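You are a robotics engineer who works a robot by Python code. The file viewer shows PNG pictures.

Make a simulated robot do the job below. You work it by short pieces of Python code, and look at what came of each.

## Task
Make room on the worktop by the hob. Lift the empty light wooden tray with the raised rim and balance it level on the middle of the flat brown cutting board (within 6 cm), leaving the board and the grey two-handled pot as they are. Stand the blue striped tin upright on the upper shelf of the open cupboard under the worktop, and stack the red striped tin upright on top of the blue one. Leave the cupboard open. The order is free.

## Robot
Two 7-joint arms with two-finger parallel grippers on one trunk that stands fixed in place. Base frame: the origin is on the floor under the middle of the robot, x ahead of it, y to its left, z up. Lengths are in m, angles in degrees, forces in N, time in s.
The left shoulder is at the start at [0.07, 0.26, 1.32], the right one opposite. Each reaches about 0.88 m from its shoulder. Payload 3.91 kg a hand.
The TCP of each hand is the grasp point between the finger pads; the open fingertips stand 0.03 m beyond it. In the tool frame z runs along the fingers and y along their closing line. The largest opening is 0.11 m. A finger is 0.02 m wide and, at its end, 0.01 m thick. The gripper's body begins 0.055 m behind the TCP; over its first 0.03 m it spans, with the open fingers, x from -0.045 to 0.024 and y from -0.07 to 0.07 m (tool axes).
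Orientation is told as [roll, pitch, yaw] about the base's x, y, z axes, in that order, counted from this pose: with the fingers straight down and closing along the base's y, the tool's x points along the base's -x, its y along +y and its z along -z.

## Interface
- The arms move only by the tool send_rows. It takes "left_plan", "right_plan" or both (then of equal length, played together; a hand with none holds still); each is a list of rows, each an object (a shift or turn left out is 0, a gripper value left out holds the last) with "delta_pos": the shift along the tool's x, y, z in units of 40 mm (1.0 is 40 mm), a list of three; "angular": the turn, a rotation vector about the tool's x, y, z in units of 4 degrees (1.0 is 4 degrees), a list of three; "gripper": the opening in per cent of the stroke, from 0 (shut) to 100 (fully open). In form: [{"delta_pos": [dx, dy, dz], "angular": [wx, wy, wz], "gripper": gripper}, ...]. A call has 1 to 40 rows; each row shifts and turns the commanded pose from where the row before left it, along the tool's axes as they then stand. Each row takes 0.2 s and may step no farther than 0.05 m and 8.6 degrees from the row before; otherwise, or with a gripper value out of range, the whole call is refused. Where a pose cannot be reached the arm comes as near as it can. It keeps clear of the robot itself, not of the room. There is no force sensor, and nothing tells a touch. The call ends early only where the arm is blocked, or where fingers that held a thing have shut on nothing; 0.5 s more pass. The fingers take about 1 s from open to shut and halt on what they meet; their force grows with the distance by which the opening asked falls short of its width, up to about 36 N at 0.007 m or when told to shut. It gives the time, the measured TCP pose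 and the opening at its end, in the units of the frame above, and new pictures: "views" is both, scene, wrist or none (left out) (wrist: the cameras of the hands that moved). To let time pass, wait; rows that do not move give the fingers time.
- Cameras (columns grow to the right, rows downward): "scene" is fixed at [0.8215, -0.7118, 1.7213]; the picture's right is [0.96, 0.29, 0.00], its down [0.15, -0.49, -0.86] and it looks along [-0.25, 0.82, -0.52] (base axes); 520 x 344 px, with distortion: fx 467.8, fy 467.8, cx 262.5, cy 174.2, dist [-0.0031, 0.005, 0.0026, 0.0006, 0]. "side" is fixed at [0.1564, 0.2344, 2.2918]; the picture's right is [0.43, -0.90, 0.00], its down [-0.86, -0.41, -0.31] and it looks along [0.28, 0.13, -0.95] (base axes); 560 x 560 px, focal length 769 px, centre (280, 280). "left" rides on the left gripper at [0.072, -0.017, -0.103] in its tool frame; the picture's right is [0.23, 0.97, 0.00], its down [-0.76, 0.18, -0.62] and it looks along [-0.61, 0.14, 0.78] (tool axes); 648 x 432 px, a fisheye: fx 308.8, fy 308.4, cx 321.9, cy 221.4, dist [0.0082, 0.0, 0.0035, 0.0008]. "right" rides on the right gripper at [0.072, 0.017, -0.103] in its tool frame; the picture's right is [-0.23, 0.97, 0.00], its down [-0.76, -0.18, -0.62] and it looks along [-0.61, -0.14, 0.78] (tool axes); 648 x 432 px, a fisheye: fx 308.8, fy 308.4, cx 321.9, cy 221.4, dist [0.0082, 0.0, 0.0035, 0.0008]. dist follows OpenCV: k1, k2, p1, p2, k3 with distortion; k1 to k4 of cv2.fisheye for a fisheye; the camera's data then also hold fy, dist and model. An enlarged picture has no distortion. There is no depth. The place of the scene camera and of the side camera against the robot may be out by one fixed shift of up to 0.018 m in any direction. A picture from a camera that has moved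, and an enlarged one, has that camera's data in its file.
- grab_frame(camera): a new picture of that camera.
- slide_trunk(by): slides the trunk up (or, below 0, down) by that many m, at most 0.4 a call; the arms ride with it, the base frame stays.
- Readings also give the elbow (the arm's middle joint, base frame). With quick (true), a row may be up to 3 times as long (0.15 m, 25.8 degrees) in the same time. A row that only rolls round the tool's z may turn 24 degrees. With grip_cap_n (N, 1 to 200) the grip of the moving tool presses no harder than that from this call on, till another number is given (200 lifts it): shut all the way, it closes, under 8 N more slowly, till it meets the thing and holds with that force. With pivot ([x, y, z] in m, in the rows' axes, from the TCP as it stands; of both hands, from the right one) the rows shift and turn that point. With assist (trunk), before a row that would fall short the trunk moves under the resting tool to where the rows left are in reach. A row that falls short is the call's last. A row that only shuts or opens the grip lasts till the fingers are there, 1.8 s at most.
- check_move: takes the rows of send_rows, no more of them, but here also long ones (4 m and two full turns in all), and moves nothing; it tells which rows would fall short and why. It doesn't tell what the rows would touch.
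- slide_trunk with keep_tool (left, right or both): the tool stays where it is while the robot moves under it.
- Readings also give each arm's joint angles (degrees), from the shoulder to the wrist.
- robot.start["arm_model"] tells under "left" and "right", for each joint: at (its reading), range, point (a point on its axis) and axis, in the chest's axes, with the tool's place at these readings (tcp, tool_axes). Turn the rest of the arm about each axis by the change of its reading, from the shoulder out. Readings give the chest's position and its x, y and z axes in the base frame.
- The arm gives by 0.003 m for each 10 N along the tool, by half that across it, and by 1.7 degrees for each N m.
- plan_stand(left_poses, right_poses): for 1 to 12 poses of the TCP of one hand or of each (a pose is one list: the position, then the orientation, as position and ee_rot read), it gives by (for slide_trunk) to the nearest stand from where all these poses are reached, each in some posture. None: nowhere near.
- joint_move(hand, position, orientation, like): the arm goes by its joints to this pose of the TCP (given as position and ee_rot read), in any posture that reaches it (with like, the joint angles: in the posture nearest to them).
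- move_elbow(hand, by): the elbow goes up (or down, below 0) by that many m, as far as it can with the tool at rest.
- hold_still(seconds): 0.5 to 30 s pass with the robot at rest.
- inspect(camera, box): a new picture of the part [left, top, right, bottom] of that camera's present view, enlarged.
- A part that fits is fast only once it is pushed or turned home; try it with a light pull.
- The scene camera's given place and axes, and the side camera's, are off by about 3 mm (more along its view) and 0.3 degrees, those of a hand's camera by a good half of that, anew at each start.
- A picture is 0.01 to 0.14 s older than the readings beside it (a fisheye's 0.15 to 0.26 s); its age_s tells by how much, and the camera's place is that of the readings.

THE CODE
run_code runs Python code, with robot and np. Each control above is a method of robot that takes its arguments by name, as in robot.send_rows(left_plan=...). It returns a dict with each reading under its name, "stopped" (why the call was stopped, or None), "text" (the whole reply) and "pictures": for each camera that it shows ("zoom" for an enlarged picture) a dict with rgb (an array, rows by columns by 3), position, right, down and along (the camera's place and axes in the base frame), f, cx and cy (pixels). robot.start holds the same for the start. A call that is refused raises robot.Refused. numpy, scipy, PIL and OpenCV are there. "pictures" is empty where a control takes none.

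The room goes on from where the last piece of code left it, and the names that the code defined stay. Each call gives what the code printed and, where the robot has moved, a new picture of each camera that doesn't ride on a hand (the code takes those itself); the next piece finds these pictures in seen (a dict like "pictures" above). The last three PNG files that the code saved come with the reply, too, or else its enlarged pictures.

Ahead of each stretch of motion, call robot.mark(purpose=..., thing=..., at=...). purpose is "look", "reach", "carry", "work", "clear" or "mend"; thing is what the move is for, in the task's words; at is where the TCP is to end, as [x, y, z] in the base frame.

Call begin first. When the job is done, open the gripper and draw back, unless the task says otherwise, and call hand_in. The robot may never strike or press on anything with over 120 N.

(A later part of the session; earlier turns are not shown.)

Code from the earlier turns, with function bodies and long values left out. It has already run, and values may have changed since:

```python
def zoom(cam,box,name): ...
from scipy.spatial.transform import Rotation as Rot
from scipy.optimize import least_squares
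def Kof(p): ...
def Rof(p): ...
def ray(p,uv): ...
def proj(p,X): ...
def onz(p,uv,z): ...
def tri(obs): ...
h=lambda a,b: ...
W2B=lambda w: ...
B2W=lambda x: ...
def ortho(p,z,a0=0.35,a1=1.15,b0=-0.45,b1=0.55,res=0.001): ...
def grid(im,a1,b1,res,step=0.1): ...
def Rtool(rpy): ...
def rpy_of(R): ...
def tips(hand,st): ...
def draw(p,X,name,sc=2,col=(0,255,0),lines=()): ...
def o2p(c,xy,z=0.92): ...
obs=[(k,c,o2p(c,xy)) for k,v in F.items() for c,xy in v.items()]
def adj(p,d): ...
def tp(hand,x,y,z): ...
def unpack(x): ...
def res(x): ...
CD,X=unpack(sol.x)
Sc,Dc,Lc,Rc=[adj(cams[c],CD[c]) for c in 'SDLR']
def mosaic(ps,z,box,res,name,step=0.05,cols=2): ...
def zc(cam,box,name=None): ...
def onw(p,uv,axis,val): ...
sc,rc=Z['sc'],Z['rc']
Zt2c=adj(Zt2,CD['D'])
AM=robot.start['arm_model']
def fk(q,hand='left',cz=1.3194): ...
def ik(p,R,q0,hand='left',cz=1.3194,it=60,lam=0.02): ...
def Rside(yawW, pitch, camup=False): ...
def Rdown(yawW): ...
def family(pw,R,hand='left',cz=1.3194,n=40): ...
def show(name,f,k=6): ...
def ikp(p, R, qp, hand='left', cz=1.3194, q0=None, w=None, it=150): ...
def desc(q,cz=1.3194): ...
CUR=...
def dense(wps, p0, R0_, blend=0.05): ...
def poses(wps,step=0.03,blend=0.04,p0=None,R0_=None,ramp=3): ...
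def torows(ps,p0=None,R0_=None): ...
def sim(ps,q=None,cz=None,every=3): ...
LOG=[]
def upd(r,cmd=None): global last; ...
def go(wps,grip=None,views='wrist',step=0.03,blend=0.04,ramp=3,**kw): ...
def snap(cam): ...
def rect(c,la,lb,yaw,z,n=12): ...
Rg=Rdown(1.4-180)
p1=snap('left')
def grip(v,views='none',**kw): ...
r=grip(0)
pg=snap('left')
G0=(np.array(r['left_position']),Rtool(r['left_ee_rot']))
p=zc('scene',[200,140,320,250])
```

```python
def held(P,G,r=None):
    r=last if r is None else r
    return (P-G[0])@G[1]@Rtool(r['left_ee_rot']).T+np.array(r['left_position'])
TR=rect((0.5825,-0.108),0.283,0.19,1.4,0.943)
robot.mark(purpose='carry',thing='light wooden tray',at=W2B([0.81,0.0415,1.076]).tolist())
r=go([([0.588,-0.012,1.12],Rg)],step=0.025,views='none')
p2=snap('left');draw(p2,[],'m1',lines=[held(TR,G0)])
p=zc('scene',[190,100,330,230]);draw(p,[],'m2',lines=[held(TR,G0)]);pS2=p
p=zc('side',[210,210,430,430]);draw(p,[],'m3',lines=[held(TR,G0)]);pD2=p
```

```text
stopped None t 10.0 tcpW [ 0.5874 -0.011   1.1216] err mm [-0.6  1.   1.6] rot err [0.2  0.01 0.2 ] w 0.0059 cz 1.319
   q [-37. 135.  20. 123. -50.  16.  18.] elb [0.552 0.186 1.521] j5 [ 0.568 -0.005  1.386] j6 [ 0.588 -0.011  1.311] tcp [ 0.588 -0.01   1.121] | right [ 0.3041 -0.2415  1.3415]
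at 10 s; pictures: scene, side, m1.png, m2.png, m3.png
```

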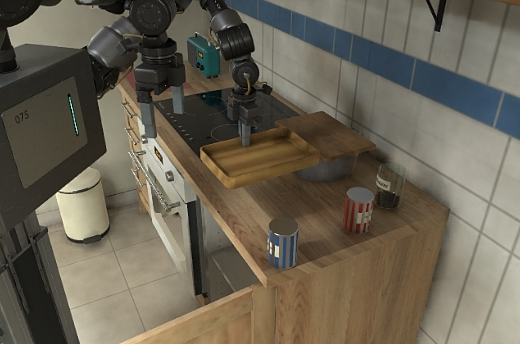

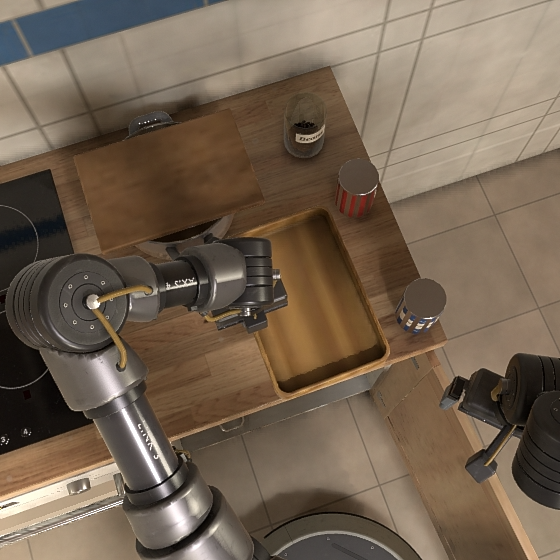

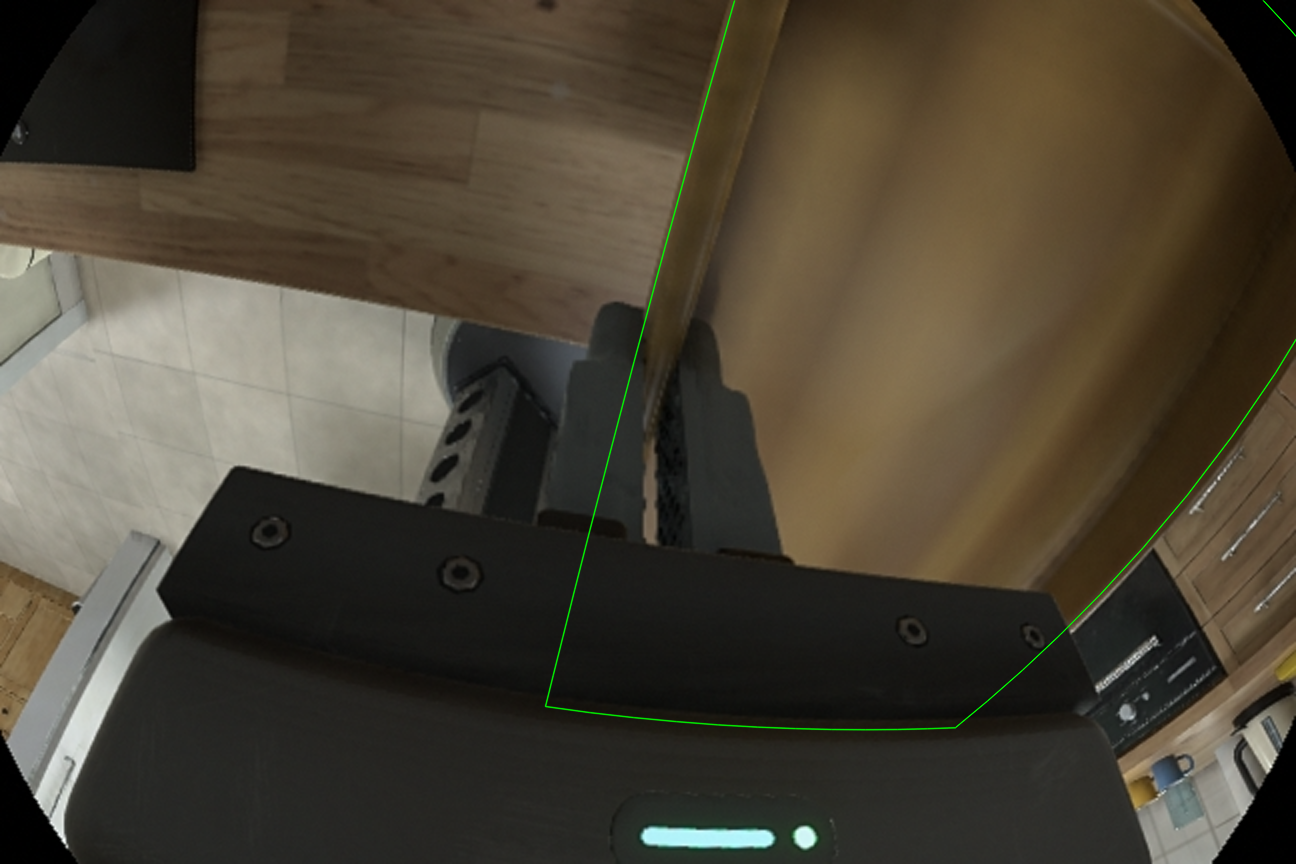

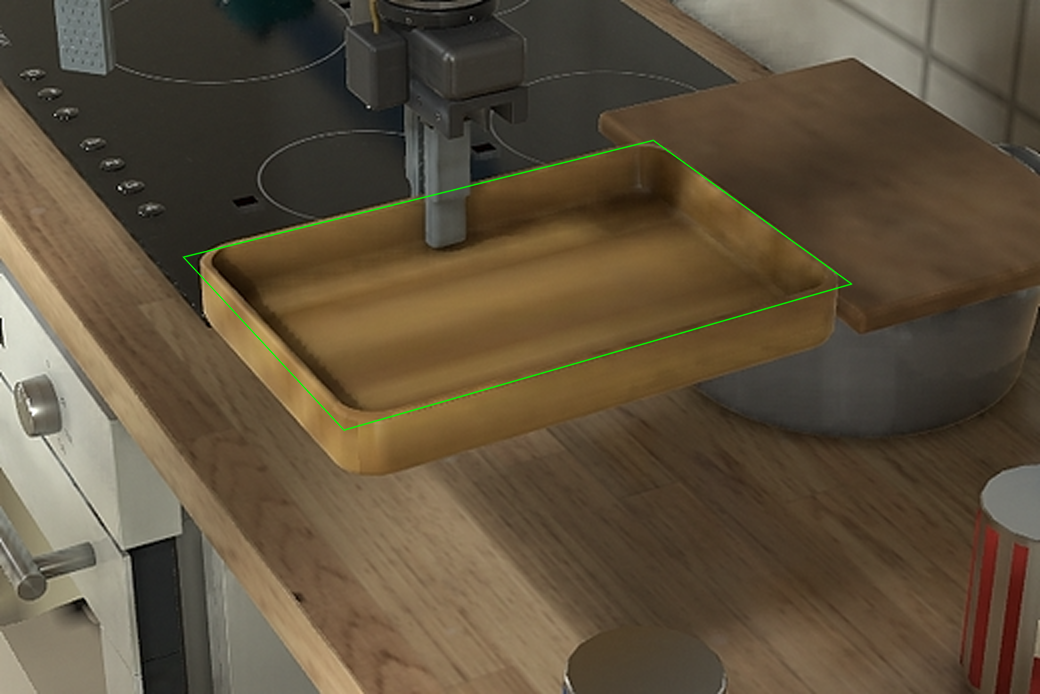

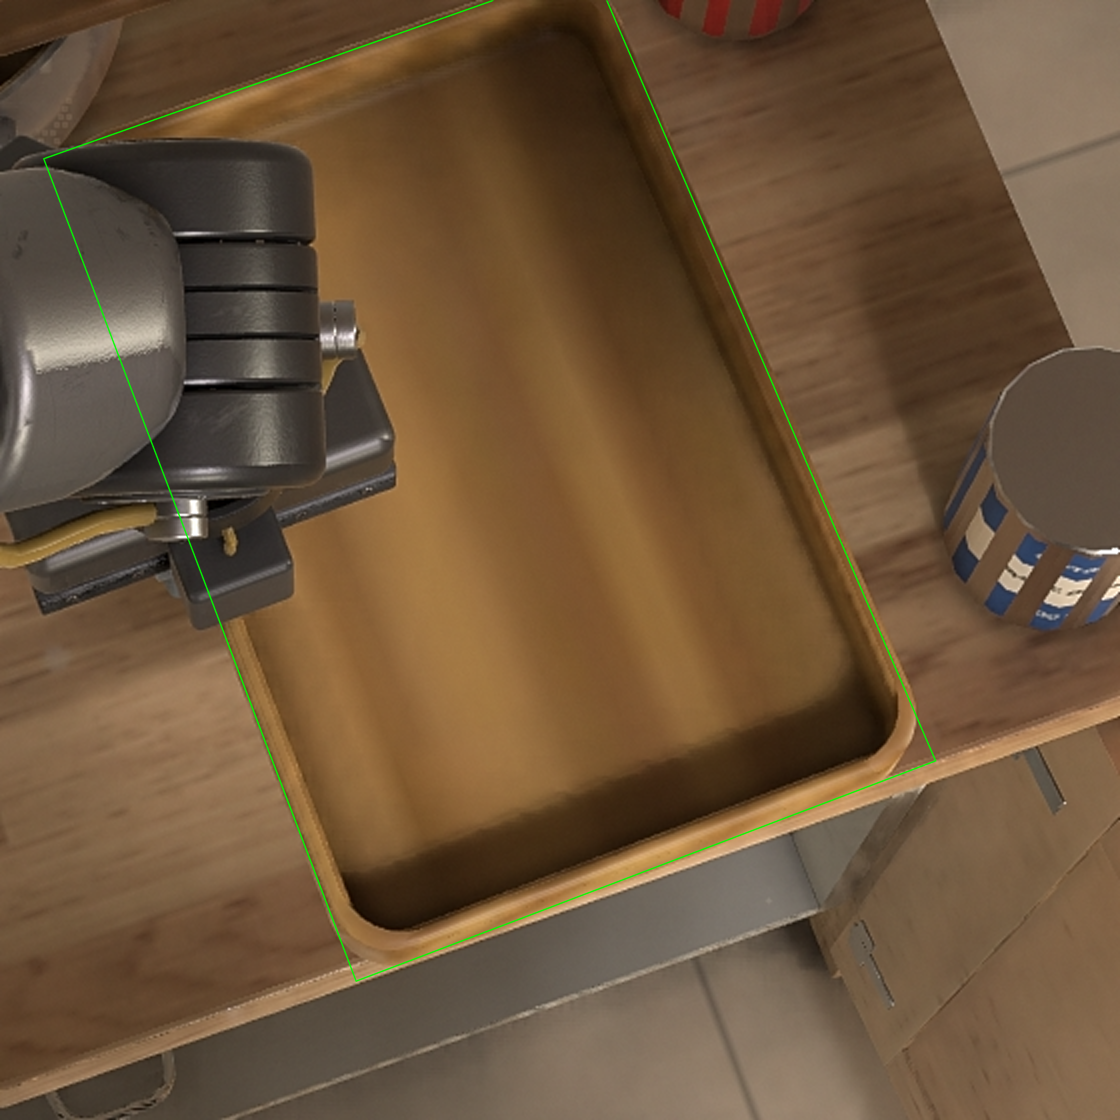

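```python
Rp=Rdown(-90.2)
ps=poses([([0.810,0.041,1.118],Rp),([0.810,0.041,1.09],Rp)],step=0.028,blend=0.025)
ps+=[(W2B([0.810,0.041,z]),Rp) for z in (1.084,1.079,1.076,1.0745)]
def run(ps,views='none',grips=None,**kw):
    rows=torows(ps)
    for i,g in (grips or {}).items(): rows[i]['gripper']=g
    c=robot.check_move(left_plan=rows)['text']
    if 'every row is in reach' not in c: print('NOT SENT',c);return None
    r=robot.send_rows(left_plan=rows,views=views,**kw);upd(r,ps[-1]);return r
r=run(ps)
BD=rect((0.9015,0.0415),0.199,0.299,0,1.035)
p3=snap('left');draw(p3,[],'m1',lines=[held(TR,G0),BD])
p=zc('scene',[260,85,390,195]);draw(p,[],'m2')
p=zc('side',[50,70,290,290]);draw(p,[],'m3',lines=[held(TR,G0),BD])
```

```text
stopped None t 15.4 tcpW [0.8109 0.0426 1.0775] err mm [0.9 1.6 3. ] rot err [-0.2 -0.2  0. ] w 0.0059 cz 1.3191
   q [-60. 133.  22.  68. -53.  35.  66.] elb [0.598 0.149 1.427] j5 [0.77  0.024 1.331] j6 [0.81  0.041 1.267] tcp [0.811 0.041 1.077] | right [ 0.3023 -0.2418  1.3427]
at 15 s; pictures: scene, side, m1.png, m2.png, m3.png
```

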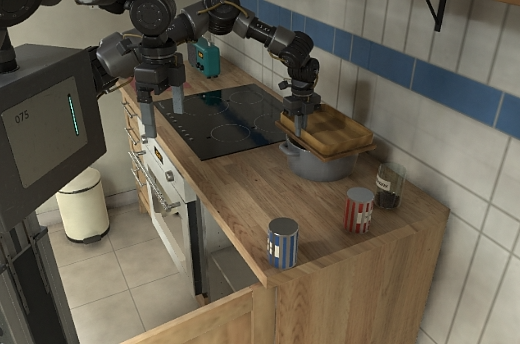

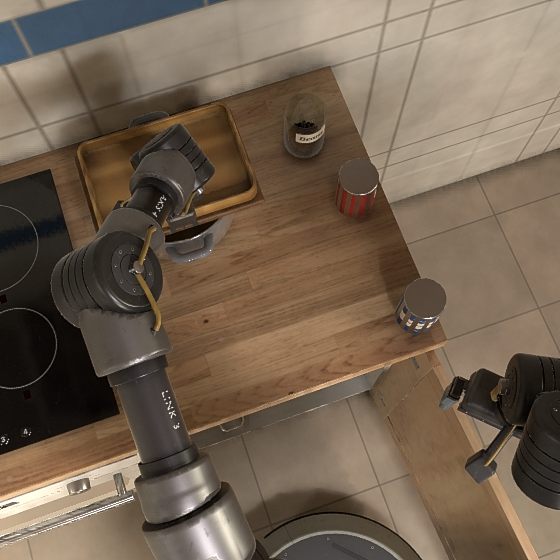

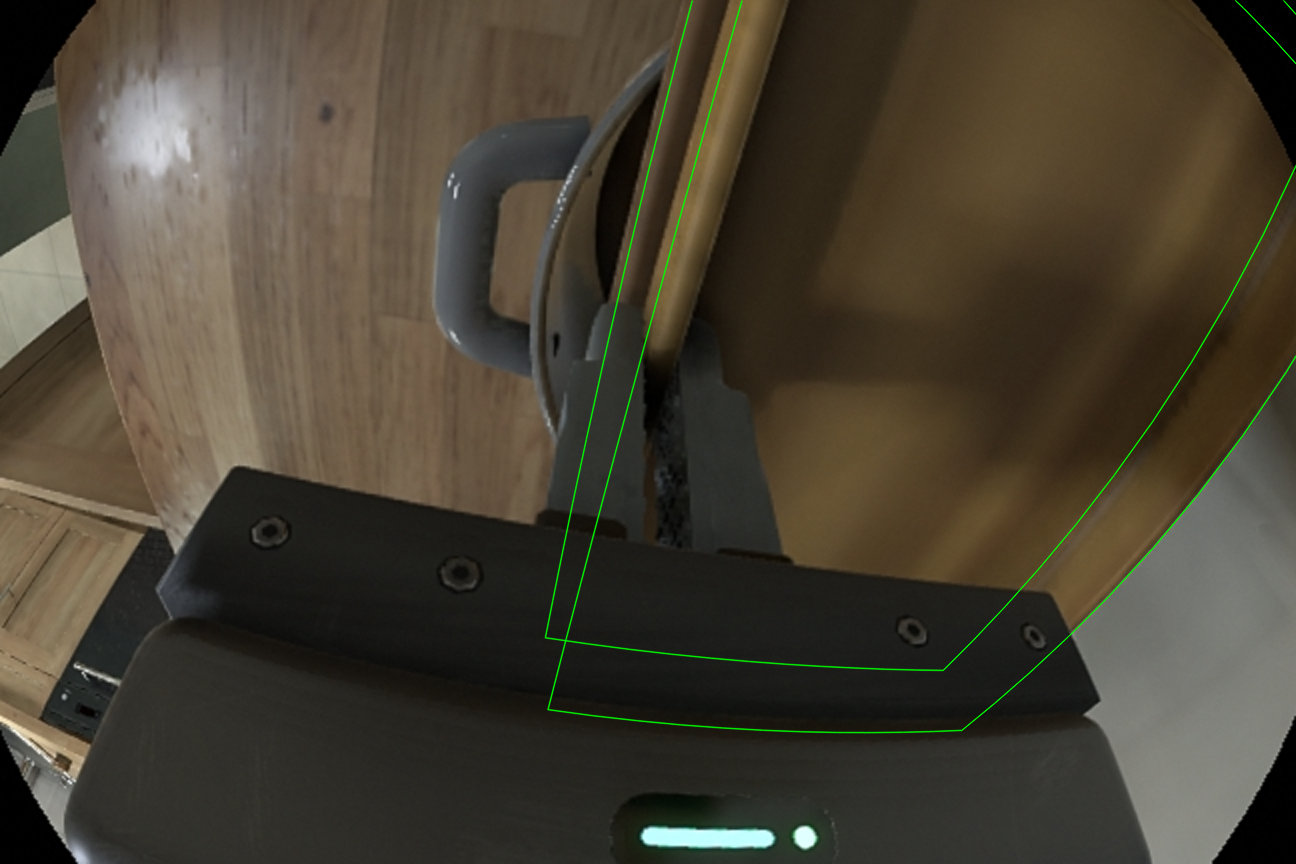

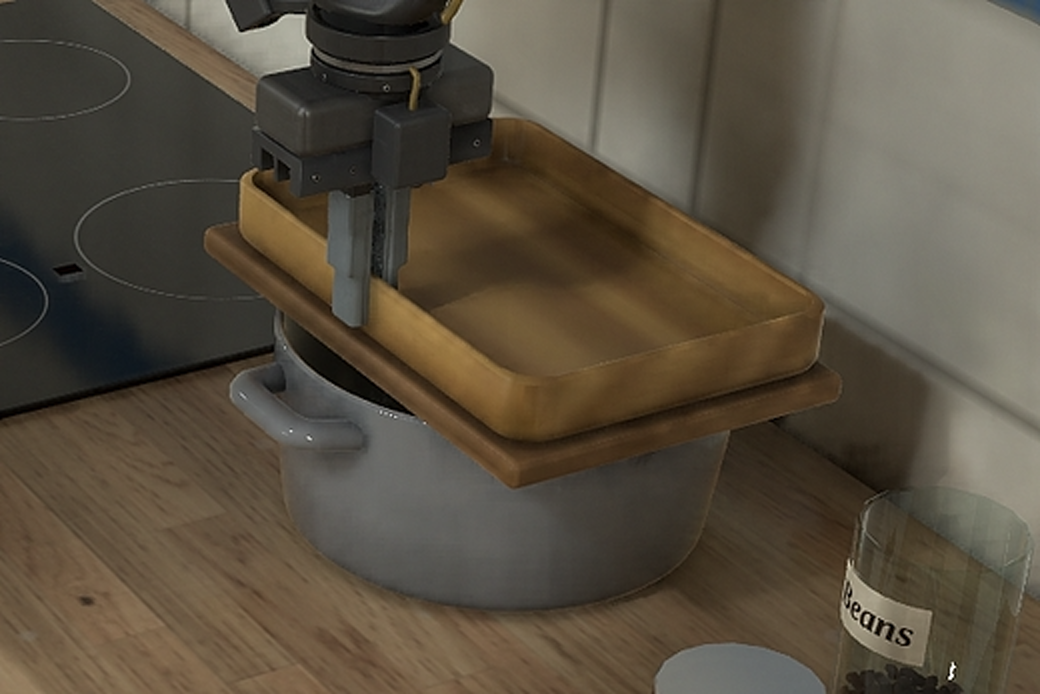

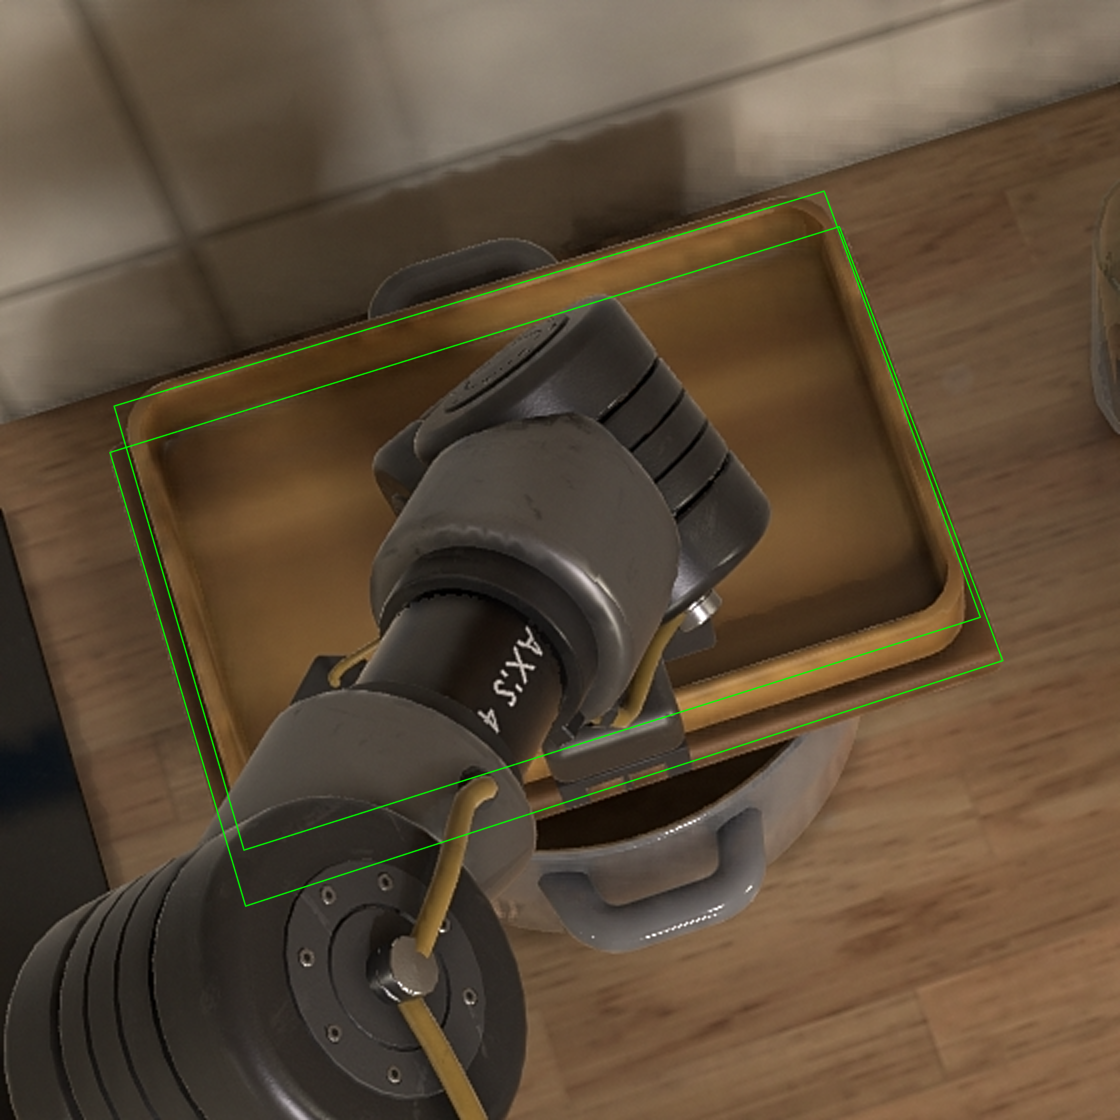

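```python
BOX={'worktop':([0.4805,-0.351,0.867],[1.1,2,0.909]),'traybrd':([0.80,-0.11,1.015],[1.005,0.192,1.072]),'handle':([0.74,0,0.97],[0.8,0.085,1.01]),
'door':([-0.06,-0.37,0.1],[0.51,-0.31,0.868]),'rside':([0.505,-0.351,0.1],[1.1,-0.31,0.868]),'lside':([0.505,0.243,0.1],[1.1,0.27,0.868]),
'oven':([0.465,0.265,0.15],[1.1,0.87,0.868]),'ovenh':([0.39,0.28,0.66],[0.47,0.85,0.82]),'shelf':([0.55,-0.31,0.48],[1.1,0.245,0.502]),'rail':([0.525,-0.31,0.845],[1.1,0.245,0.868]),'wall':([1.1,-2,0],[1.2,2,2.5])}
CYL={'blue':([0.545,-0.313],0.037,0.908,1.017),'red':([0.7985,-0.2885],0.037,0.908,1.017),'jar':([0.955,-0.24],0.042,0.908,1.05),'pot':([0.9,0.04],0.122,0.908,1.018),'base':([0,0],0.30,0,0.3),'rhand':([0.29,-0.235],0.1,1.31,1.6)}
def body(q,cz,w=0.11):
    x,R,ps,_=fk(q,'left',cz);o={}
    T=lambda P:B2W(np.array(P)@R.T+x)
    o['finger']=(T([[0,s*(w/2+0.007),z] for s in(-1,1) for z in np.linspace(-0.05,0.02,6)]),0.011)
    o['palm']=(T([[xx,y,z] for xx in(-0.005,0.005) for y in np.linspace(-0.05,0.05,5) for z in(-0.075,-0.1)]+[[-0.027,0,-0.075],[-0.027,0,-0.1]]),0.022)
    o['cam']=(T([[0.079,-0.018,-0.112]]),0.022)
    o['wrist']=(np.r_[T([[0,0,-0.14],[0,0,-0.19]]),B2W(np.linspace(ps[4],ps[5],3))],0.055)
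    o['fore']=(B2W(np.linspace(ps[3],ps[4],8)),0.05)
    o['elbow']=(B2W(ps[3:4]),0.08)
    o['upper']=(B2W(np.linspace(ps[1],ps[3],10)),0.06)
    return o
def clear(q,cz,w=0.11,skip=()):
    out={}
    for n,(P,rad) in body(q,cz,w).items():
        for k,(lo,hi) in BOX.items():
            if k not in skip: out[n,k]=np.linalg.norm(np.maximum(0,np.maximum(np.array(lo)-P,P-np.array(hi))),axis=1).min()-rad
        for k,(c,rr,z0,z1) in CYL.items():
            if k in skip: continue
            if k=='rhand': z0+=cz-1.32;z1+=cz-1.32
            out[n,k]=np.hypot(np.maximum(0,np.linalg.norm(P[:,:2]-c,axis=1)-rr),np.maximum(0,np.maximum(z0-P[:,2],P[:,2]-z1))).min()-rad
    return out
def worst(qs,cz,w=0.11,skip=(),k=5):
    m={}
    czs=np.broadcast_to(cz,len(qs))
    for i,q in enumerate(qs):
        for kk,v in clear(q,czs[i],w,skip).items():
            if v<m.get(kk,(9,))[0]: m[kk]=(round(float(v),3),i)
    return sorted(m.items(),key=lambda t:t[1][0])[:k]
def simq(ps,q=None,cz=None):
    q=CUR['q'] if q is None else q;cz=CUR['cz'] if cz is None else cz;o=[];em=0
    for p,R in ps:
        q,e=ik(p,R,q,cz=cz);o.append(q);em=max(em,e)
    if em>1e-3: print('  sim err',em)
    return o
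for A,yA in (([0.72,0.02,1.17],-90),([0.66,0.0,1.18],-100),([0.62,-0.02,1.18],-110)):
  qa=simq(poses([([0.81,0.041,1.13],Rp),(A,Rdown(yA))]))[-1]
  for B,yaw in (([0.47,-0.2,1.06],-50),([0.46,-0.17,1.10],-50)):
    qb,e=ikp(W2B(B),Rside(yaw,25),[0,10,-20,120,30,-60,0])
    qs=[qa+(qb-qa)*t for t in np.linspace(0,1,21)]
    X=np.array([B2W(fk(q)[0]) for q in qs])
    print(A,B,e,np.round(qa),desc(qb),'\n   zmin',X[:,2].min(),'mid',X[10],worst(qs,1.319))
```

```text
[0.72, 0.02, 1.17] [0.47, -0.2, 1.06] 2.792130164844086e-16 [-40. 131.  24.  93. -65.  29.  77.] q [ -6. -22.  -5. 141.  21. -69. -41.] elb [0.129 0.039 0.967] j5 [ 0.292 -0.061  1.102] j6 [ 0.359 -0.068  1.14 ] tcp [ 0.47 -0.2   1.06] 
   zmin 0.9770678087205689 mid [ 0.6588 -0.0091  0.979 ] [(('finger', 'handle'), (-0.011, 8)), (('finger', 'traybrd'), (0.001, 3)), (('finger', 'pot'), (0.003, 6)), (('finger', 'worktop'), (0.012, 11)), (('cam', 'worktop'), (0.017, 13))]
[0.72, 0.02, 1.17] [0.46, -0.17, 1.1] 0.05130577030717246 [-40. 131.  24.  93. -65.  29.  77.] q [ -5. -16.   4. 144. -15. -80.  -4.] elb [0.161 0.062 0.954] j5 [ 0.325 -0.021  1.099] j6 [ 0.361 -0.056  1.158] tcp [ 0.461 -0.185  1.062] 
   zmin 0.9580519315042298 mid [0.647  0.0175 0.9634] [(('finger', 'handle'), (-0.011, 7)), (('finger', 'worktop'), (0.0, 11)), (('finger', 'traybrd'), (0.003, 3)), (('finger', 'pot'), (0.003, 6)), (('cam', 'worktop'), (0.024, 13))]
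[0.66, 0.0, 1.18] [0.47, -0.2, 1.06] 2.792130164844086e-16 [-35. 131.  27. 107. -65.  26.  79.] q [ -6. -22.  -5. 141.  21. -69. -41.] elb [0.129 0.039 0.967] j5 [ 0.292 -0.061  1.102] j6 [ 0.359 -0.068  1.14 ] tcp [ 0.47 -0.2   1.06] 
   zmin 1.026866930544673 mid [ 0.6404 -0.0419  1.0354] [(('cam', 'worktop'), (0.05, 15)), (('finger', 'traybrd'), (0.061, 4)), (('finger', 'handle'), (0.062, 7)), (('finger', 'worktop'), (0.068, 12)), (('finger', 'blue'), (0.068, 19))]
[0.66, 0.0, 1.18] [0.46, -0.17, 1.1] 0.05130577030717246 [-35. 131.  27. 107. -65.  26.  79.] q [ -5. -16.   4. 144. -15. -80.  -4.] elb [0.161 0.062 0.954] j5 [ 0.325 -0.021  1.099] j6 [ 0.361 -0.056  1.158] tcp [ 0.461 -0.185  1.062] 
   zmin 1.0043930134930852 mid [ 0.6314 -0.0159  1.0134] [(('finger', 'handle'), (0.031, 8)), (('finger', 'worktop'), (0.047, 12)), (('cam', 'worktop'), (0.053, 14)), (('finger', 'traybrd'), (0.055, 4)), (('finger', 'pot'), (0.058, 7))]
[0.62, -0.02, 1.18] [0.47, -0.2, 1.06] 2.792130164844086e-16 [-35. 133.  29. 114. -63.  25.  79.] q [ -6. -22.  -5. 141.  21. -69. -41.] elb [0.129 0.039 0.967] j5 [ 0.292 -0.061  1.102] j6 [ 0.359 -0.068  1.14 ] tcp [ 0.47 -0.2   1.06] 
   zmin 1.0394228347193661 mid [ 0.6303 -0.0527  1.0688] [(('cam', 'worktop'), (0.063, 15)), (('finger', 'blue'), (0.069, 19)), (('elbow', 'worktop'), (0.09, 12)), (('finger', 'worktop'), (0.091, 16)), (('finger', 'traybrd'), (0.1, 6))]
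[0.62, -0.02, 1.18] [0.46, -0.17, 1.1] 0.05130577030717246 [-35. 133.  29. 114. -63.  25.  79.] q [ -5. -16.   4. 144. -15. -80.  -4.] elb [0.161 0.062 0.954] j5 [ 0.325 -0.021  1.099] j6 [ 0.361 -0.056  1.158] tcp [ 0.461 -0.185  1.062] 
   zmin 1.0262600733403113 mid [ 0.6228 -0.0283  1.0434] [(('cam', 'worktop'), (0.067, 15)), (('finger', 'worktop'), (0.071, 13)), (('finger', 'handle'), (0.073, 9)), (('elbow', 'worktop'), (0.084, 13)), (('finger', 'traybrd'), (0.088, 6))]
at 15 s; pictures: none, as the robot has not moved
```

```python
def ikj(p,R,q0,j,val,cz=1.3194):
    rg=np.array(AM['left']['range'])
    def f(q):
        x,Rx,_,_=fk(q,'left',cz);return np.r_[p-x,Rot.from_matrix(R@Rx.T).as_rotvec()*0.3,(q[j]-val)*1e-4]
    s=least_squares(f,q0,bounds=(rg[:,0],rg[:,1]));return s.x,np.linalg.norm(s.fun[:6])
PIT=25
def tinpose(c,zb,yaw,back=0,hgt=0.068,off=0.007):
    # TCP pose for a tin whose axis is at c and whose foot is at zb
    R=Rside(yaw,PIT);return (np.array([c[0],c[1],zb+hgt])-B2W(R[:,2])*(off+back)),R
BL=[0.545,-0.313];RD=[0.7985,-0.2885];ZT=0.9085
for yaw,j2 in ((-35,10),(-35,20),(-45,15)):
  print('=== yaw',yaw,'j2',j2)
  Bp,BR=tinpose(BL,ZT+0.035,yaw,back=0.105)
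  qb,e=ikj(W2B(Bp),BR,[15,15,-40,120,45,-60,0],1,j2);print(e,desc(qb))
  for A,yA in (([0.68,0.0,1.17],-100),([0.64,-0.04,1.16],-105),([0.70,-0.05,1.17],-100)):
    qa=simq(poses([([0.81,0.041,1.13],Rp),(A,Rdown(yA))]))[-1]
    qs=[qa+(qb-qa)*t for t in np.linspace(0,1,21)];X=np.array([B2W(fk(q)[0]) for q in qs])
    print(' A',A,'zmin',X[:,2].min().round(3),'mid',X[10],X[17],worst(qs,1.319))
  ps=poses([tinpose(BL,ZT,yaw),tinpose(BL,ZT+0.025,yaw),tinpose([0.405,-0.22],ZT+0.02,-48),tinpose([0.405,-0.15],0.80,-45)],p0=W2B(Bp),R0_=BR,blend=0.005)
  qs=simq(ps,qb);print(' out',desc(qs[-1]),'maxJ4',np.max(qs,0)[3].round(),worst(qs,1.319,0.074,skip=['blue']))
  for bt,yt in ((0.03,-20),(-0.08,-30)):
    ps2=poses([tinpose([0.63,bt],0.52,yt),tinpose([0.63,bt],0.5,yt)],p0=ps[-1][0]-[0,0,0.26],R0_=ps[-1][1])
    q2=simq(ps2,qs[-1],1.059);print(' in',desc(q2[-1],1.059),worst(q2,1.059,0.11,skip=['blue']))
```

```text
=== yaw -35 j2 10
0.0001339798118272877 q [  8. -17. -35. 129.  84. -43. -67.] elb [ 0.198 -0.011  0.971] j5 [ 0.244 -0.161  1.144] j6 [ 0.321 -0.156  1.139] tcp [ 0.462 -0.255  1.059]
 A [0.68, 0.0, 1.17] zmin 1.042 mid [ 0.6885 -0.0584  1.0823] [ 0.5816 -0.1524  1.0451] [(('finger', 'blue'), (0.018, 19)), (('cam', 'handle'), (0.039, 8)), (('finger', 'traybrd'), (0.044, 4)), (('cam', 'worktop'), (0.046, 16)), (('wrist', 'worktop'), (0.055, 13))]
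 A [0.64, -0.04, 1.16] zmin 1.043 mid [ 0.6839 -0.0561  1.1118] [ 0.5845 -0.1429  1.0467] [(('finger', 'blue'), (0.018, 19)), (('cam', 'worktop'), (0.049, 16)), (('cam', 'handle'), (0.06, 9)), (('wrist', 'worktop'), (0.065, 13)), (('elbow', 'worktop'), (0.065, 13))]
 A [0.7, -0.05, 1.17] zmin 1.03 mid [ 0.7174 -0.025   1.0631] [ 0.5864 -0.1418  1.0305] [(('finger', 'blue'), (0.015, 19)), (('cam', 'handle'), (0.024, 9)), (('finger', 'traybrd'), (0.027, 6)), (('cam', 'worktop'), (0.029, 15)), (('finger', 'handle'), (0.035, 7))]
 out q [-14.  21. -53. 118.  57. -28.  -3.] elb [0.265 0.259 0.962] j5 [0.223 0.03  0.947] j6 [ 0.279 -0.024  0.952] tcp [ 0.401 -0.146  0.871] maxJ4 133.0 [(('finger', 'worktop'), (0.025, 17)), (('cam', 'worktop'), (0.062, 5)), (('palm', 'worktop'), (0.069, 17)), (('finger', 'rail'), (0.07, 18)), (('wrist', 'worktop'), (0.092, 5))]
 in q [-14.  42. -37. 103.  51. -33.  38.] elb [0.37  0.338 0.769] j5 [0.402 0.14  0.649] j6 [0.462 0.091 0.651] tcp [0.624 0.032 0.571] [(('elbow', 'ovenh'), (-0.06, 12)), (('fore', 'ovenh'), (-0.04, 12)), (('upper', 'ovenh'), (-0.04, 12)), (('elbow', 'oven'), (0.015, 12)), (('fore', 'oven'), (0.032, 12))]
 in q [ -3.  36. -40.  99.  41. -33.  34.] elb [0.387 0.278 0.742] j5 [0.423 0.067 0.647] j6 [0.475 0.009 0.651] tcp [ 0.625 -0.077  0.571] [(('elbow', 'ovenh'), (-0.076, 10)), (('upper', 'ovenh'), (-0.056, 10)), (('fore', 'ovenh'), (-0.046, 10)), (('elbow', 'oven'), (-0.002, 11)), (('upper', 'oven'), (0.018, 11))]
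=== yaw -35 j2 20
0.00018326202795846164 q [  8. -17. -35. 129.  84. -43. -67.] elb [ 0.198 -0.011  0.971] j5 [ 0.244 -0.161  1.144] j6 [ 0.321 -0.156  1.139] tcp [ 0.462 -0.255  1.059]
 A [0.68, 0.0, 1.17] zmin 1.042 mid [ 0.6885 -0.0584  1.0823] [ 0.5817 -0.1524  1.0451] [(('finger', 'blue'), (0.018, 19)), (('cam', 'handle'), (0.038, 8)), (('finger', 'traybrd'), (0.044, 4)), (('cam', 'worktop'), (0.046, 16)), (('wrist', 'worktop'), (0.055, 13))]
 A [0.64, -0.04, 1.16] zmin 1.043 mid [ 0.6839 -0.0562  1.1118] [ 0.5845 -0.1429  1.0467] [(('finger', 'blue'), (0.018, 19)), (('cam', 'worktop'), (0.049, 16)), (('cam', 'handle'), (0.06, 9)), (('wrist', 'worktop'), (0.065, 13)), (('elbow', 'worktop'), (0.065, 13))]
 A [0.7, -0.05, 1.17] zmin 1.03 mid [ 0.7174 -0.025   1.0631] [ 0.5864 -0.1418  1.0305] [(('finger', 'blue'), (0.015, 19)), (('cam', 'handle'), (0.024, 9)), (('finger', 'traybrd'), (0.027, 6)), (('cam', 'worktop'), (0.029, 15)), (('finger', 'handle'), (0.035, 7))]
 out q [-14.  21. -53. 118.  57. -28.  -3.] elb [0.265 0.259 0.962] j5 [0.223 0.03  0.947] j6 [ 0.279 -0.024  0.952] tcp [ 0.401 -0.146  0.871] maxJ4 133.0 [(('finger', 'worktop'), (0.025, 17)), (('cam', 'worktop'), (0.062, 5)), (('palm', 'worktop'), (0.069, 17)), (('finger', 'rail'), (0.07, 18)), (('wrist', 'worktop'), (0.092, 5))]
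 in q [-14.  42. -37. 103.  51. -33.  38.] elb [0.37  0.338 0.769] j5 [0.402 0.14  0.649] j6 [0.462 0.091 0.651] tcp [0.624 0.032 0.571] [(('elbow', 'ovenh'), (-0.06, 12)), (('fore', 'ovenh'), (-0.04, 12)), (('upper', 'ovenh'), (-0.04, 12)), (('elbow', 'oven'), (0.015, 12)), (('fore', 'oven'), (0.032, 12))]
 in q [ -3.  36. -40.  99.  41. -33.  34.] elb [0.387 0.278 0.742] j5 [0.423 0.067 0.647] j6 [0.475 0.009 0.651] tcp [ 0.625 -0.077  0.571] [(('elbow', 'ovenh'), (-0.076, 10)), (('upper', 'ovenh'), (-0.056, 10)), (('fore', 'ovenh'), (-0.046, 10)), (('elbow', 'oven'), (-0.002, 11)), (('upper', 'oven'), (0.018, 11))]
=== yaw -45 j2 15
0.00020170816757963256 q [ 10.  -7. -35. 134.  84. -57. -66.] elb [0.249 0.025 0.956] j5 [ 0.275 -0.127  1.133] j6 [ 0.351 -0.119  1.139] tcp [ 0.473 -0.241  1.059]
 A [0.68, 0.0, 1.17] zmin 1.046 mid [ 0.7007 -0.0543  1.1014] [ 0.5956 -0.1369  1.0515] [(('finger', 'blue'), (0.026, 19)), (('finger', 'traybrd'), (0.047, 4)), (('cam', 'handle'), (0.049, 9)), (('elbow', 'worktop'), (0.054, 14)), (('cam', 'worktop'), (0.066, 16))]
 A [0.64, -0.04, 1.16] zmin 1.047 mid [ 0.6936 -0.0543  1.1303] [ 0.5979 -0.1284  1.0542] [(('finger', 'blue'), (0.027, 19)), (('elbow', 'worktop'), (0.056, 14)), (('cam', 'worktop'), (0.069, 17)), (('cam', 'handle'), (0.072, 10)), (('elbow', 'oven'), (0.073, 15))]
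 A [0.7, -0.05, 1.17] zmin 1.036 mid [ 0.7305 -0.0235  1.0856] [ 0.6017 -0.1259  1.038 ] [(('finger', 'blue'), (0.025, 19)), (('cam', 'handle'), (0.032, 10)), (('finger', 'handle'), (0.033, 7)), (('finger', 'traybrd'), (0.041, 5)), (('cam', 'traybrd'), (0.041, 7))]
 out q [ -9.  23. -60. 118.  64. -29.  -1.] elb [0.294 0.253 0.964] j5 [0.223 0.03  0.946] j6 [ 0.279 -0.024  0.952] tcp [ 0.401 -0.146  0.871] maxJ4 133.0 [(('finger', 'worktop'), (0.025, 17)), (('elbow', 'worktop'), (0.045, 5)), (('cam', 'worktop'), (0.052, 5)), (('upper', 'worktop'), (0.065, 5)), (('palm', 'worktop'), (0.069, 17))]
 in q [-10.  46. -47. 102.  57. -35.  41.] elb [0.399 0.335 0.782] j5 [0.405 0.143 0.647] j6 [0.462 0.091 0.651] tcp [0.624 0.032 0.571] [(('elbow', 'ovenh'), (-0.08, 9)), (('upper', 'ovenh'), (-0.06, 9)), (('fore', 'ovenh'), (-0.05, 9)), (('elbow', 'oven'), (-0.014, 12)), (('upper', 'oven'), (0.006, 12))]
 in q [  1.  40. -49.  98.  46. -35.  38.] elb [0.413 0.276 0.755] j5 [0.427 0.069 0.646] j6 [0.475 0.009 0.651] tcp [ 0.625 -0.077  0.571] [(('elbow', 'ovenh'), (-0.08, 7)), (('upper', 'ovenh'), (-0.06, 7)), (('fore', 'ovenh'), (-0.05, 7)), (('elbow', 'oven'), (-0.028, 11)), (('upper', 'oven'), (-0.008, 11))]
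at 15 s; pictures: none, as the robot has not moved
```

```python
X,e=tri([(sc,h(134,58)),(Zt2c,h(44,916))]);print('handle end',B2W(X),e)
X,e=tri([(sc,h(290,577)),(Zt2c,h(181,858))]);print('oven door corner',B2W(X),e)
def selfmotion(p,R,q0,cz=1.3194,ds=6,n=40):
    rg=np.array(AM['left']['range']);res=[]
    for sg in (-1,1):
        q=q0.copy();prev=None;br=[]
        for _ in range(n):
            x,Rx,ps,ax=fk(q,'left',cz);J=np.r_[np.cross(ax,x-ps).T,ax.T*0.3];v=np.linalg.svd(J)[2][-1]
            v*=(np.sign(v[2])*sg if prev is None else np.sign(v@prev));prev=v
            qn=q+ds*v
            if np.any(qn<rg[:,0]) or np.any(qn>rg[:,1]):break
            q,e=ik(p,R,qn,cz=cz);br.append(q)
        res=br[::-1]+[q0] if sg<0 else res+br
    return res
for yaw in (-45,-55):
    print('=== yaw',yaw)
    Bp,BR=tinpose(BL,ZT+0.01,yaw,back=0.10)
    q0,e=ik(W2B(Bp),BR,[0,5,-20,135,10,-60,0])
    for qb in selfmotion(W2B(Bp),BR,q0,ds=12,n=5):
        ps=poses([tinpose(BL,ZT,yaw),tinpose(BL,ZT+0.025,yaw),tinpose([0.405,-0.22],ZT+0.02,-62),tinpose([0.405,-0.15],0.80,-58)],p0=W2B(Bp),R0_=BR,blend=0.005)
        qs=simq(ps,qb)
        ps2=poses([tinpose([0.63,-0.05],0.52,-25),tinpose([0.63,-0.05],0.5,-25)],p0=ps[-1][0]-[0,0,0.26],R0_=ps[-1][1])
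        q2=simq(ps2,qs[-1],1.059)
        print(desc(qb)[:80],'| out',np.round(qs[-1]),'| in',desc(q2[-1],1.059)[:72])
```

```text
handle end [0.4253 0.3028 0.714 ] [array([ 1.5, -0.3]), array([0.1, 1.5])]
oven door corner [0.4771 0.2545 0.2724] [array([ 0.6, -0.2]), array([0.1, 0.6])]
=== yaw -45
q [ 10.   3. -44. 130.  78. -57. -45.] elb [0.297 0.073 0.95 ] j5 [ 0.281 -0.114 | out [ -7.  34. -61. 120.  48. -30.  10.] | in q [ -3.  40. -46. 100.  50. -36.  36.] elb [0.397 0.287 0.752] j5 [0.414
q [  6.  -1. -37. 130.  70. -56. -46.] elb [0.262 0.07  0.946] j5 [ 0.281 -0.115 | out [-13.  30. -50. 120.  39. -29.   8.] | in q [ -8.  34. -34. 100.  44. -33.  31.] elb [0.363 0.287 0.736] j5 [0.41 
q [  3.  -6. -31. 130.  62. -56. -47.] elb [0.227 0.062 0.947] j5 [ 0.281 -0.115 | out [-19.  26. -40. 120.  31. -28.   6.] | in q [-11.  28. -24. 101.  36. -30.  26.] elb [0.326 0.28  0.721] j5 [0.407
q [  0. -11. -25. 130.  54. -56. -47.] elb [0.193 0.051 0.951] j5 [ 0.28  -0.115 | out [-23.  20. -31. 121.  21. -27.   4.] | in q [-13.  21. -14. 101.  29. -28.  20.] elb [0.29  0.265 0.707] j5 [0.404
q [ -2. -17. -19. 130.  45. -55. -48.] elb [0.161 0.037 0.96 ] j5 [ 0.28  -0.115 | out [-26.  14. -22. 121.  12. -27.   2.] | in q [-14.  15.  -5. 102.  21. -27.  15.] elb [0.256 0.243 0.696] j5 [0.402
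q [ -4. -23. -13. 130.  37. -55. -49.] elb [0.131 0.02  0.973] j5 [ 0.28  -0.116 | out [-28.   7. -14. 121.   2. -27.  -1.] | in q [-14.   8.   4. 102.  14. -26.  10.] elb [0.227 0.216 0.688] j5 [0.4  
=== yaw -55
q [ 16.  29. -54. 131.  49. -64.   2.] elb [0.428 0.17  0.995] j5 [ 0.358 -0.043 | out [ -3.  36. -68. 120.  53. -30.  11.] | in q [  1.  42. -54.  99.  54. -38.  39.] elb [0.419 0.284 0.763] j5 [0.417
q [ 11.  26. -46. 131.  42. -64.   1.] elb [0.4   0.172 0.98 ] j5 [ 0.357 -0.043 | out [ -9.  33. -58. 120.  46. -29.  10.] | in q [ -4.  38. -43. 100.  49. -35.  35.] elb [0.39  0.288 0.749] j5 [0.413
q [  8.  22. -38. 131.  35. -64.   1.] elb [0.37  0.17  0.967] j5 [ 0.357 -0.043 | out [-14.  30. -49. 120.  38. -29.   8.] | in q [ -8.  34. -33. 100.  43. -33.  30.] elb [0.358 0.287 0.734] j5 [0.41 
q [  4.  17. -31. 131.  27. -64.   0.] elb [0.339 0.164 0.956] j5 [ 0.356 -0.043 | out [-19.  25. -40. 120.  30. -28.   6.] | in q [-11.  28. -23. 101.  36. -30.  25.] elb [0.324 0.279 0.72 ] j5 [0.407
q [  1.  12. -24. 131.  19. -64.  -0.] elb [0.307 0.154 0.948] j5 [ 0.356 -0.044 | out [-23.  20. -31. 121.  21. -27.   4.] | in q [-13.  21. -14. 101.  29. -28.  20.] elb [0.29  0.265 0.707] j5 [0.404
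q [ -1.   6. -18. 131.  11. -64.  -1.] elb [0.276 0.14  0.942] j5 [ 0.355 -0.044 | out [-26.  14. -22. 121.  12. -27.   2.] | in q [-14.  15.  -5. 102.  21. -27.  15.] elb [0.257 0.244 0.696] j5 [0.402
q [ -2.   1. -11. 131.   3. -64.  -1.] elb [0.245 0.122 0.94 ] j5 [ 0.355 -0.044 | out [-28.   7. -14. 121.   3. -27.  -1.] | in q [-14.   8.   4. 102.  14. -26.  10.] elb [0.228 0.218 0.689] j5 [0.401
q [ -3.  -5.  -5. 131.  -6. -64.  -2.] elb [0.216 0.101 0.942] j5 [ 0.354 -0.045 | out [-30.  -0.  -6. 121.  -7. -27.  -3.] | in q [-13.   2.  12. 102.   7. -25.   5.] elb [0.205 0.187 0.684] j5 [0.399
q [ -3. -11.   1. 131. -14. -64.  -3.] elb [0.191 0.076 0.947] j5 [ 0.354 -0.045 | out [-30.  -7.   2. 121. -16. -27.  -5.] | in q [-12.  -5.  20. 102.  -0. -25.  -0.] elb [0.187 0.154 0.683] j5 [0.398
q [ -3. -17.   8. 131. -22. -64.  -3.] elb [0.168 0.05  0.955] j5 [ 0.353 -0.046 | out [-29. -14.  11. 120. -26. -28.  -8.] | in q [ -9. -10.  28. 102.  -7. -25.  -5.] elb [0.174 0.121 0.684] j5 [0.397
q [ -2. -23.  14. 131. -30. -64.  -4.] elb [0.15  0.022 0.967] j5 [ 0.353 -0.046 | out [-29. -16.  13. 120. -29. -28.  -8.] | in q [ -8. -11.  30. 102.  -9. -25.  -6.] elb [0.172 0.112 0.685] j5 [0.396
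at 15 s; pictures: none, as the robot has not moved
```

```python
BOX['ovenh']=([0.412,0.295,0.70],[0.47,0.85,0.73])
for yaw,back,up in ((-55,0.11,0.015),(-60,0.12,0.015)):
    Bp,BR=tinpose(BL,ZT+up,yaw,back=back)
    q0,e=ik(W2B(Bp),BR,[0,10,-20,135,10,-65,0])
    fam=selfmotion(W2B(Bp),BR,q0,ds=3,n=15)
    qb=min(fam,key=lambda q:abs(B2W(fk(q)[2][3])[0]-0.285));print(desc(qb))
    for A,RA in (([0.68,0.0,1.17],Rdown(-100)),([0.64,-0.04,1.16],Rdown(-105)),([0.60,-0.07,1.14],Rdown(-105)),([0.62,-0.06,1.13],Rside(-80,65)),([0.66,-0.04,1.15],Rside(-80,65)),([0.58,-0.09,1.12],Rside(-75,60))):
        ps=poses([([0.81,0.041,1.135],Rp),(A,RA)]);q1=simq(ps);qa=q1[-1]
        qs=[qa+(qb-qa)*t for t in np.linspace(0,1,21)];X=np.array([B2W(fk(q)[0]) for q in qs])
        print(' A',A,np.round(qa),'zmin',X[:,2].min().round(3),'len',np.linalg.norm(np.diff(X,axis=0),axis=1).sum().round(2),X[5],X[10],X[15],'\n      ',worst(qs,1.319,k=4),worst(q1[-2:],1.319,k=1))
```

```text
q [ -0.   9. -21. 134.  17. -66.  -4.] elb [0.286 0.147 0.944] j5 [ 0.348 -0.04   1.07 ] j6 [ 0.385 -0.085  1.121] tcp [ 0.484 -0.226  1.041]
 A [0.68, 0.0, 1.17] [-38. 131.  26. 102. -63.  27.  76.] zmin 0.994 len 0.49 [0.7019 0.0339 1.075 ] [ 0.6686 -0.0163  1.0086] [ 0.5994 -0.111   0.9959] 
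       [(('finger', 'handle'), (0.016, 9)), (('finger', 'traybrd'), (0.026, 5)), (('finger', 'pot'), (0.032, 7)), (('cam', 'worktop'), (0.034, 15))] [(('finger', 'traybrd'), (0.081, 0))]
 A [0.64, -0.04, 1.16] [-41. 135.  31. 109. -61.  24.  82.] zmin 1.009 len 0.44 [0.6801 0.0017 1.0929] [ 0.6633 -0.0244  1.0346] [ 0.6019 -0.1044  1.0085] 
       [(('cam', 'worktop'), (0.043, 16)), (('finger', 'handle'), (0.045, 10)), (('finger', 'blue'), (0.046, 19)), (('finger', 'traybrd'), (0.049, 6))] [(('finger', 'traybrd'), (0.104, 0))]
 A [0.6, -0.07, 1.14] [-45. 137.  35. 115. -58.  20.  92.] zmin 1.014 len 0.41 [ 0.6577 -0.0232  1.1009] [ 0.657  -0.028   1.0524] [ 0.6032 -0.0961  1.0165] 
       [(('finger', 'blue'), (0.047, 19)), (('cam', 'worktop'), (0.048, 16)), (('finger', 'handle'), (0.058, 11)), (('finger', 'traybrd'), (0.064, 8))] [(('finger', 'traybrd'), (0.131, 0))]
 A [0.62, -0.06, 1.13] [-42. 115.  36. 122. -49.   4. 107.] zmin 1.019 len 0.37 [ 0.6556 -0.0285  1.1003] [ 0.6479 -0.0369  1.057 ] [ 0.5933 -0.1042  1.0214] 
       [(('finger', 'blue'), (0.047, 19)), (('cam', 'worktop'), (0.053, 16)), (('finger', 'handle'), (0.054, 11)), (('finger', 'traybrd'), (0.068, 7))] [(('finger', 'traybrd'), (0.107, 0))]
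 A [0.66, -0.04, 1.15] [-38. 113.  35. 114. -52.  11. 100.] zmin 1.015 len 0.4 [ 0.6827 -0.0142  1.0967] [ 0.6613 -0.0375  1.0458] [ 0.5975 -0.1115  1.0162] 
       [(('finger', 'handle'), (0.043, 10)), (('finger', 'traybrd'), (0.044, 6)), (('finger', 'blue'), (0.045, 19)), (('cam', 'worktop'), (0.048, 15))] [(('finger', 'traybrd'), (0.082, 0))]
 A [0.58, -0.09, 1.12] [-47. 117.  39. 131. -44.  -9. 120.] zmin 1.02 len 0.39 [ 0.6346 -0.0429  1.1135] [ 0.6398 -0.0301  1.0721] [ 0.5909 -0.092   1.0256] 
       [(('finger', 'blue'), (0.049, 19)), (('cam', 'worktop'), (0.059, 16)), (('finger', 'handle'), (0.061, 12)), (('elbow', 'worktop'), (0.074, 15))] [(('finger', 'handle'), (0.142, 0))]
q [  1.  14.  -6. 136. -34. -64.  40.] elb [0.323 0.169 0.952] j5 [0.414 0.004 1.092] j6 [ 0.401 -0.064  1.125] tcp [ 0.487 -0.213  1.045]
 A [0.68, 0.0, 1.17] [-38. 131.  26. 102. -63.  27.  76.] zmin 0.973 len 0.53 [0.6939 0.0639 1.0813] [0.6511 0.0266 0.9957] [ 0.5779 -0.0874  0.9758] 
       [(('finger', 'handle'), (0.001, 9)), (('finger', 'worktop'), (0.024, 13)), (('finger', 'pot'), (0.027, 7)), (('finger', 'traybrd'), (0.031, 5))] [(('finger', 'traybrd'), (0.081, 0))]
 A [0.64, -0.04, 1.16] [-41. 135.  31. 109. -61.  24.  82.] zmin 0.988 len 0.5 [0.6762 0.0326 1.0966] [0.6481 0.0172 1.0182] [ 0.5806 -0.083   0.9878] 
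       [(('finger', 'handle'), (0.018, 10)), (('finger', 'worktop'), (0.04, 14)), (('finger', 'pot'), (0.045, 8)), (('finger', 'traybrd'), (0.05, 6))] [(('finger', 'traybrd'), (0.104, 0))]
 A [0.6, -0.07, 1.14] [-45. 137.  35. 115. -58.  20.  92.] zmin 0.996 len 0.48 [0.6576 0.0078 1.1028] [0.6439 0.0121 1.034 ] [ 0.5823 -0.0767  0.996 ] 
       [(('finger', 'handle'), (0.03, 10)), (('finger', 'worktop'), (0.052, 14)), (('cam', 'worktop'), (0.056, 16)), (('elbow', 'worktop'), (0.057, 17))] [(('finger', 'traybrd'), (0.131, 0))]
 A [0.62, -0.06, 1.13] [-42. 115.  36. 122. -49.   4. 107.] zmin 1.005 len 0.41 [ 0.6526 -0.0032  1.092 ] [ 0.6324 -0.0105  1.035 ] [ 0.5742 -0.0916  1.0054] 
       [(('finger', 'handle'), (0.037, 9)), (('elbow', 'worktop'), (0.06, 17)), (('cam', 'worktop'), (0.061, 16)), (('finger', 'blue'), (0.065, 19))] [(('finger', 'traybrd'), (0.107, 0))]
 A [0.66, -0.04, 1.15] [-38. 113.  35. 114. -52.  11. 100.] zmin 0.999 len 0.43 [0.6765 0.0113 1.0899] [ 0.6436 -0.0093  1.0246] [ 0.5773 -0.0974  0.9993] 
       [(('finger', 'handle'), (0.02, 9)), (('finger', 'pot'), (0.048, 8)), (('finger', 'traybrd'), (0.049, 5)), (('cam', 'worktop'), (0.056, 15))] [(('finger', 'traybrd'), (0.082, 0))]
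 A [0.58, -0.09, 1.12] [-47. 117.  39. 131. -44.  -9. 120.] zmin 1.012 len 0.42 [ 0.6346 -0.0202  1.1041] [ 0.6274 -0.0078  1.0516] [ 0.5747 -0.0814  1.0127] 
       [(('finger', 'handle'), (0.052, 10)), (('elbow', 'worktop'), (0.062, 17)), (('finger', 'blue'), (0.066, 19)), (('cam', 'worktop'), (0.067, 16))] [(('finger', 'handle'), (0.142, 0))]
at 15 s; pictures: none, as the robot has not moved
```

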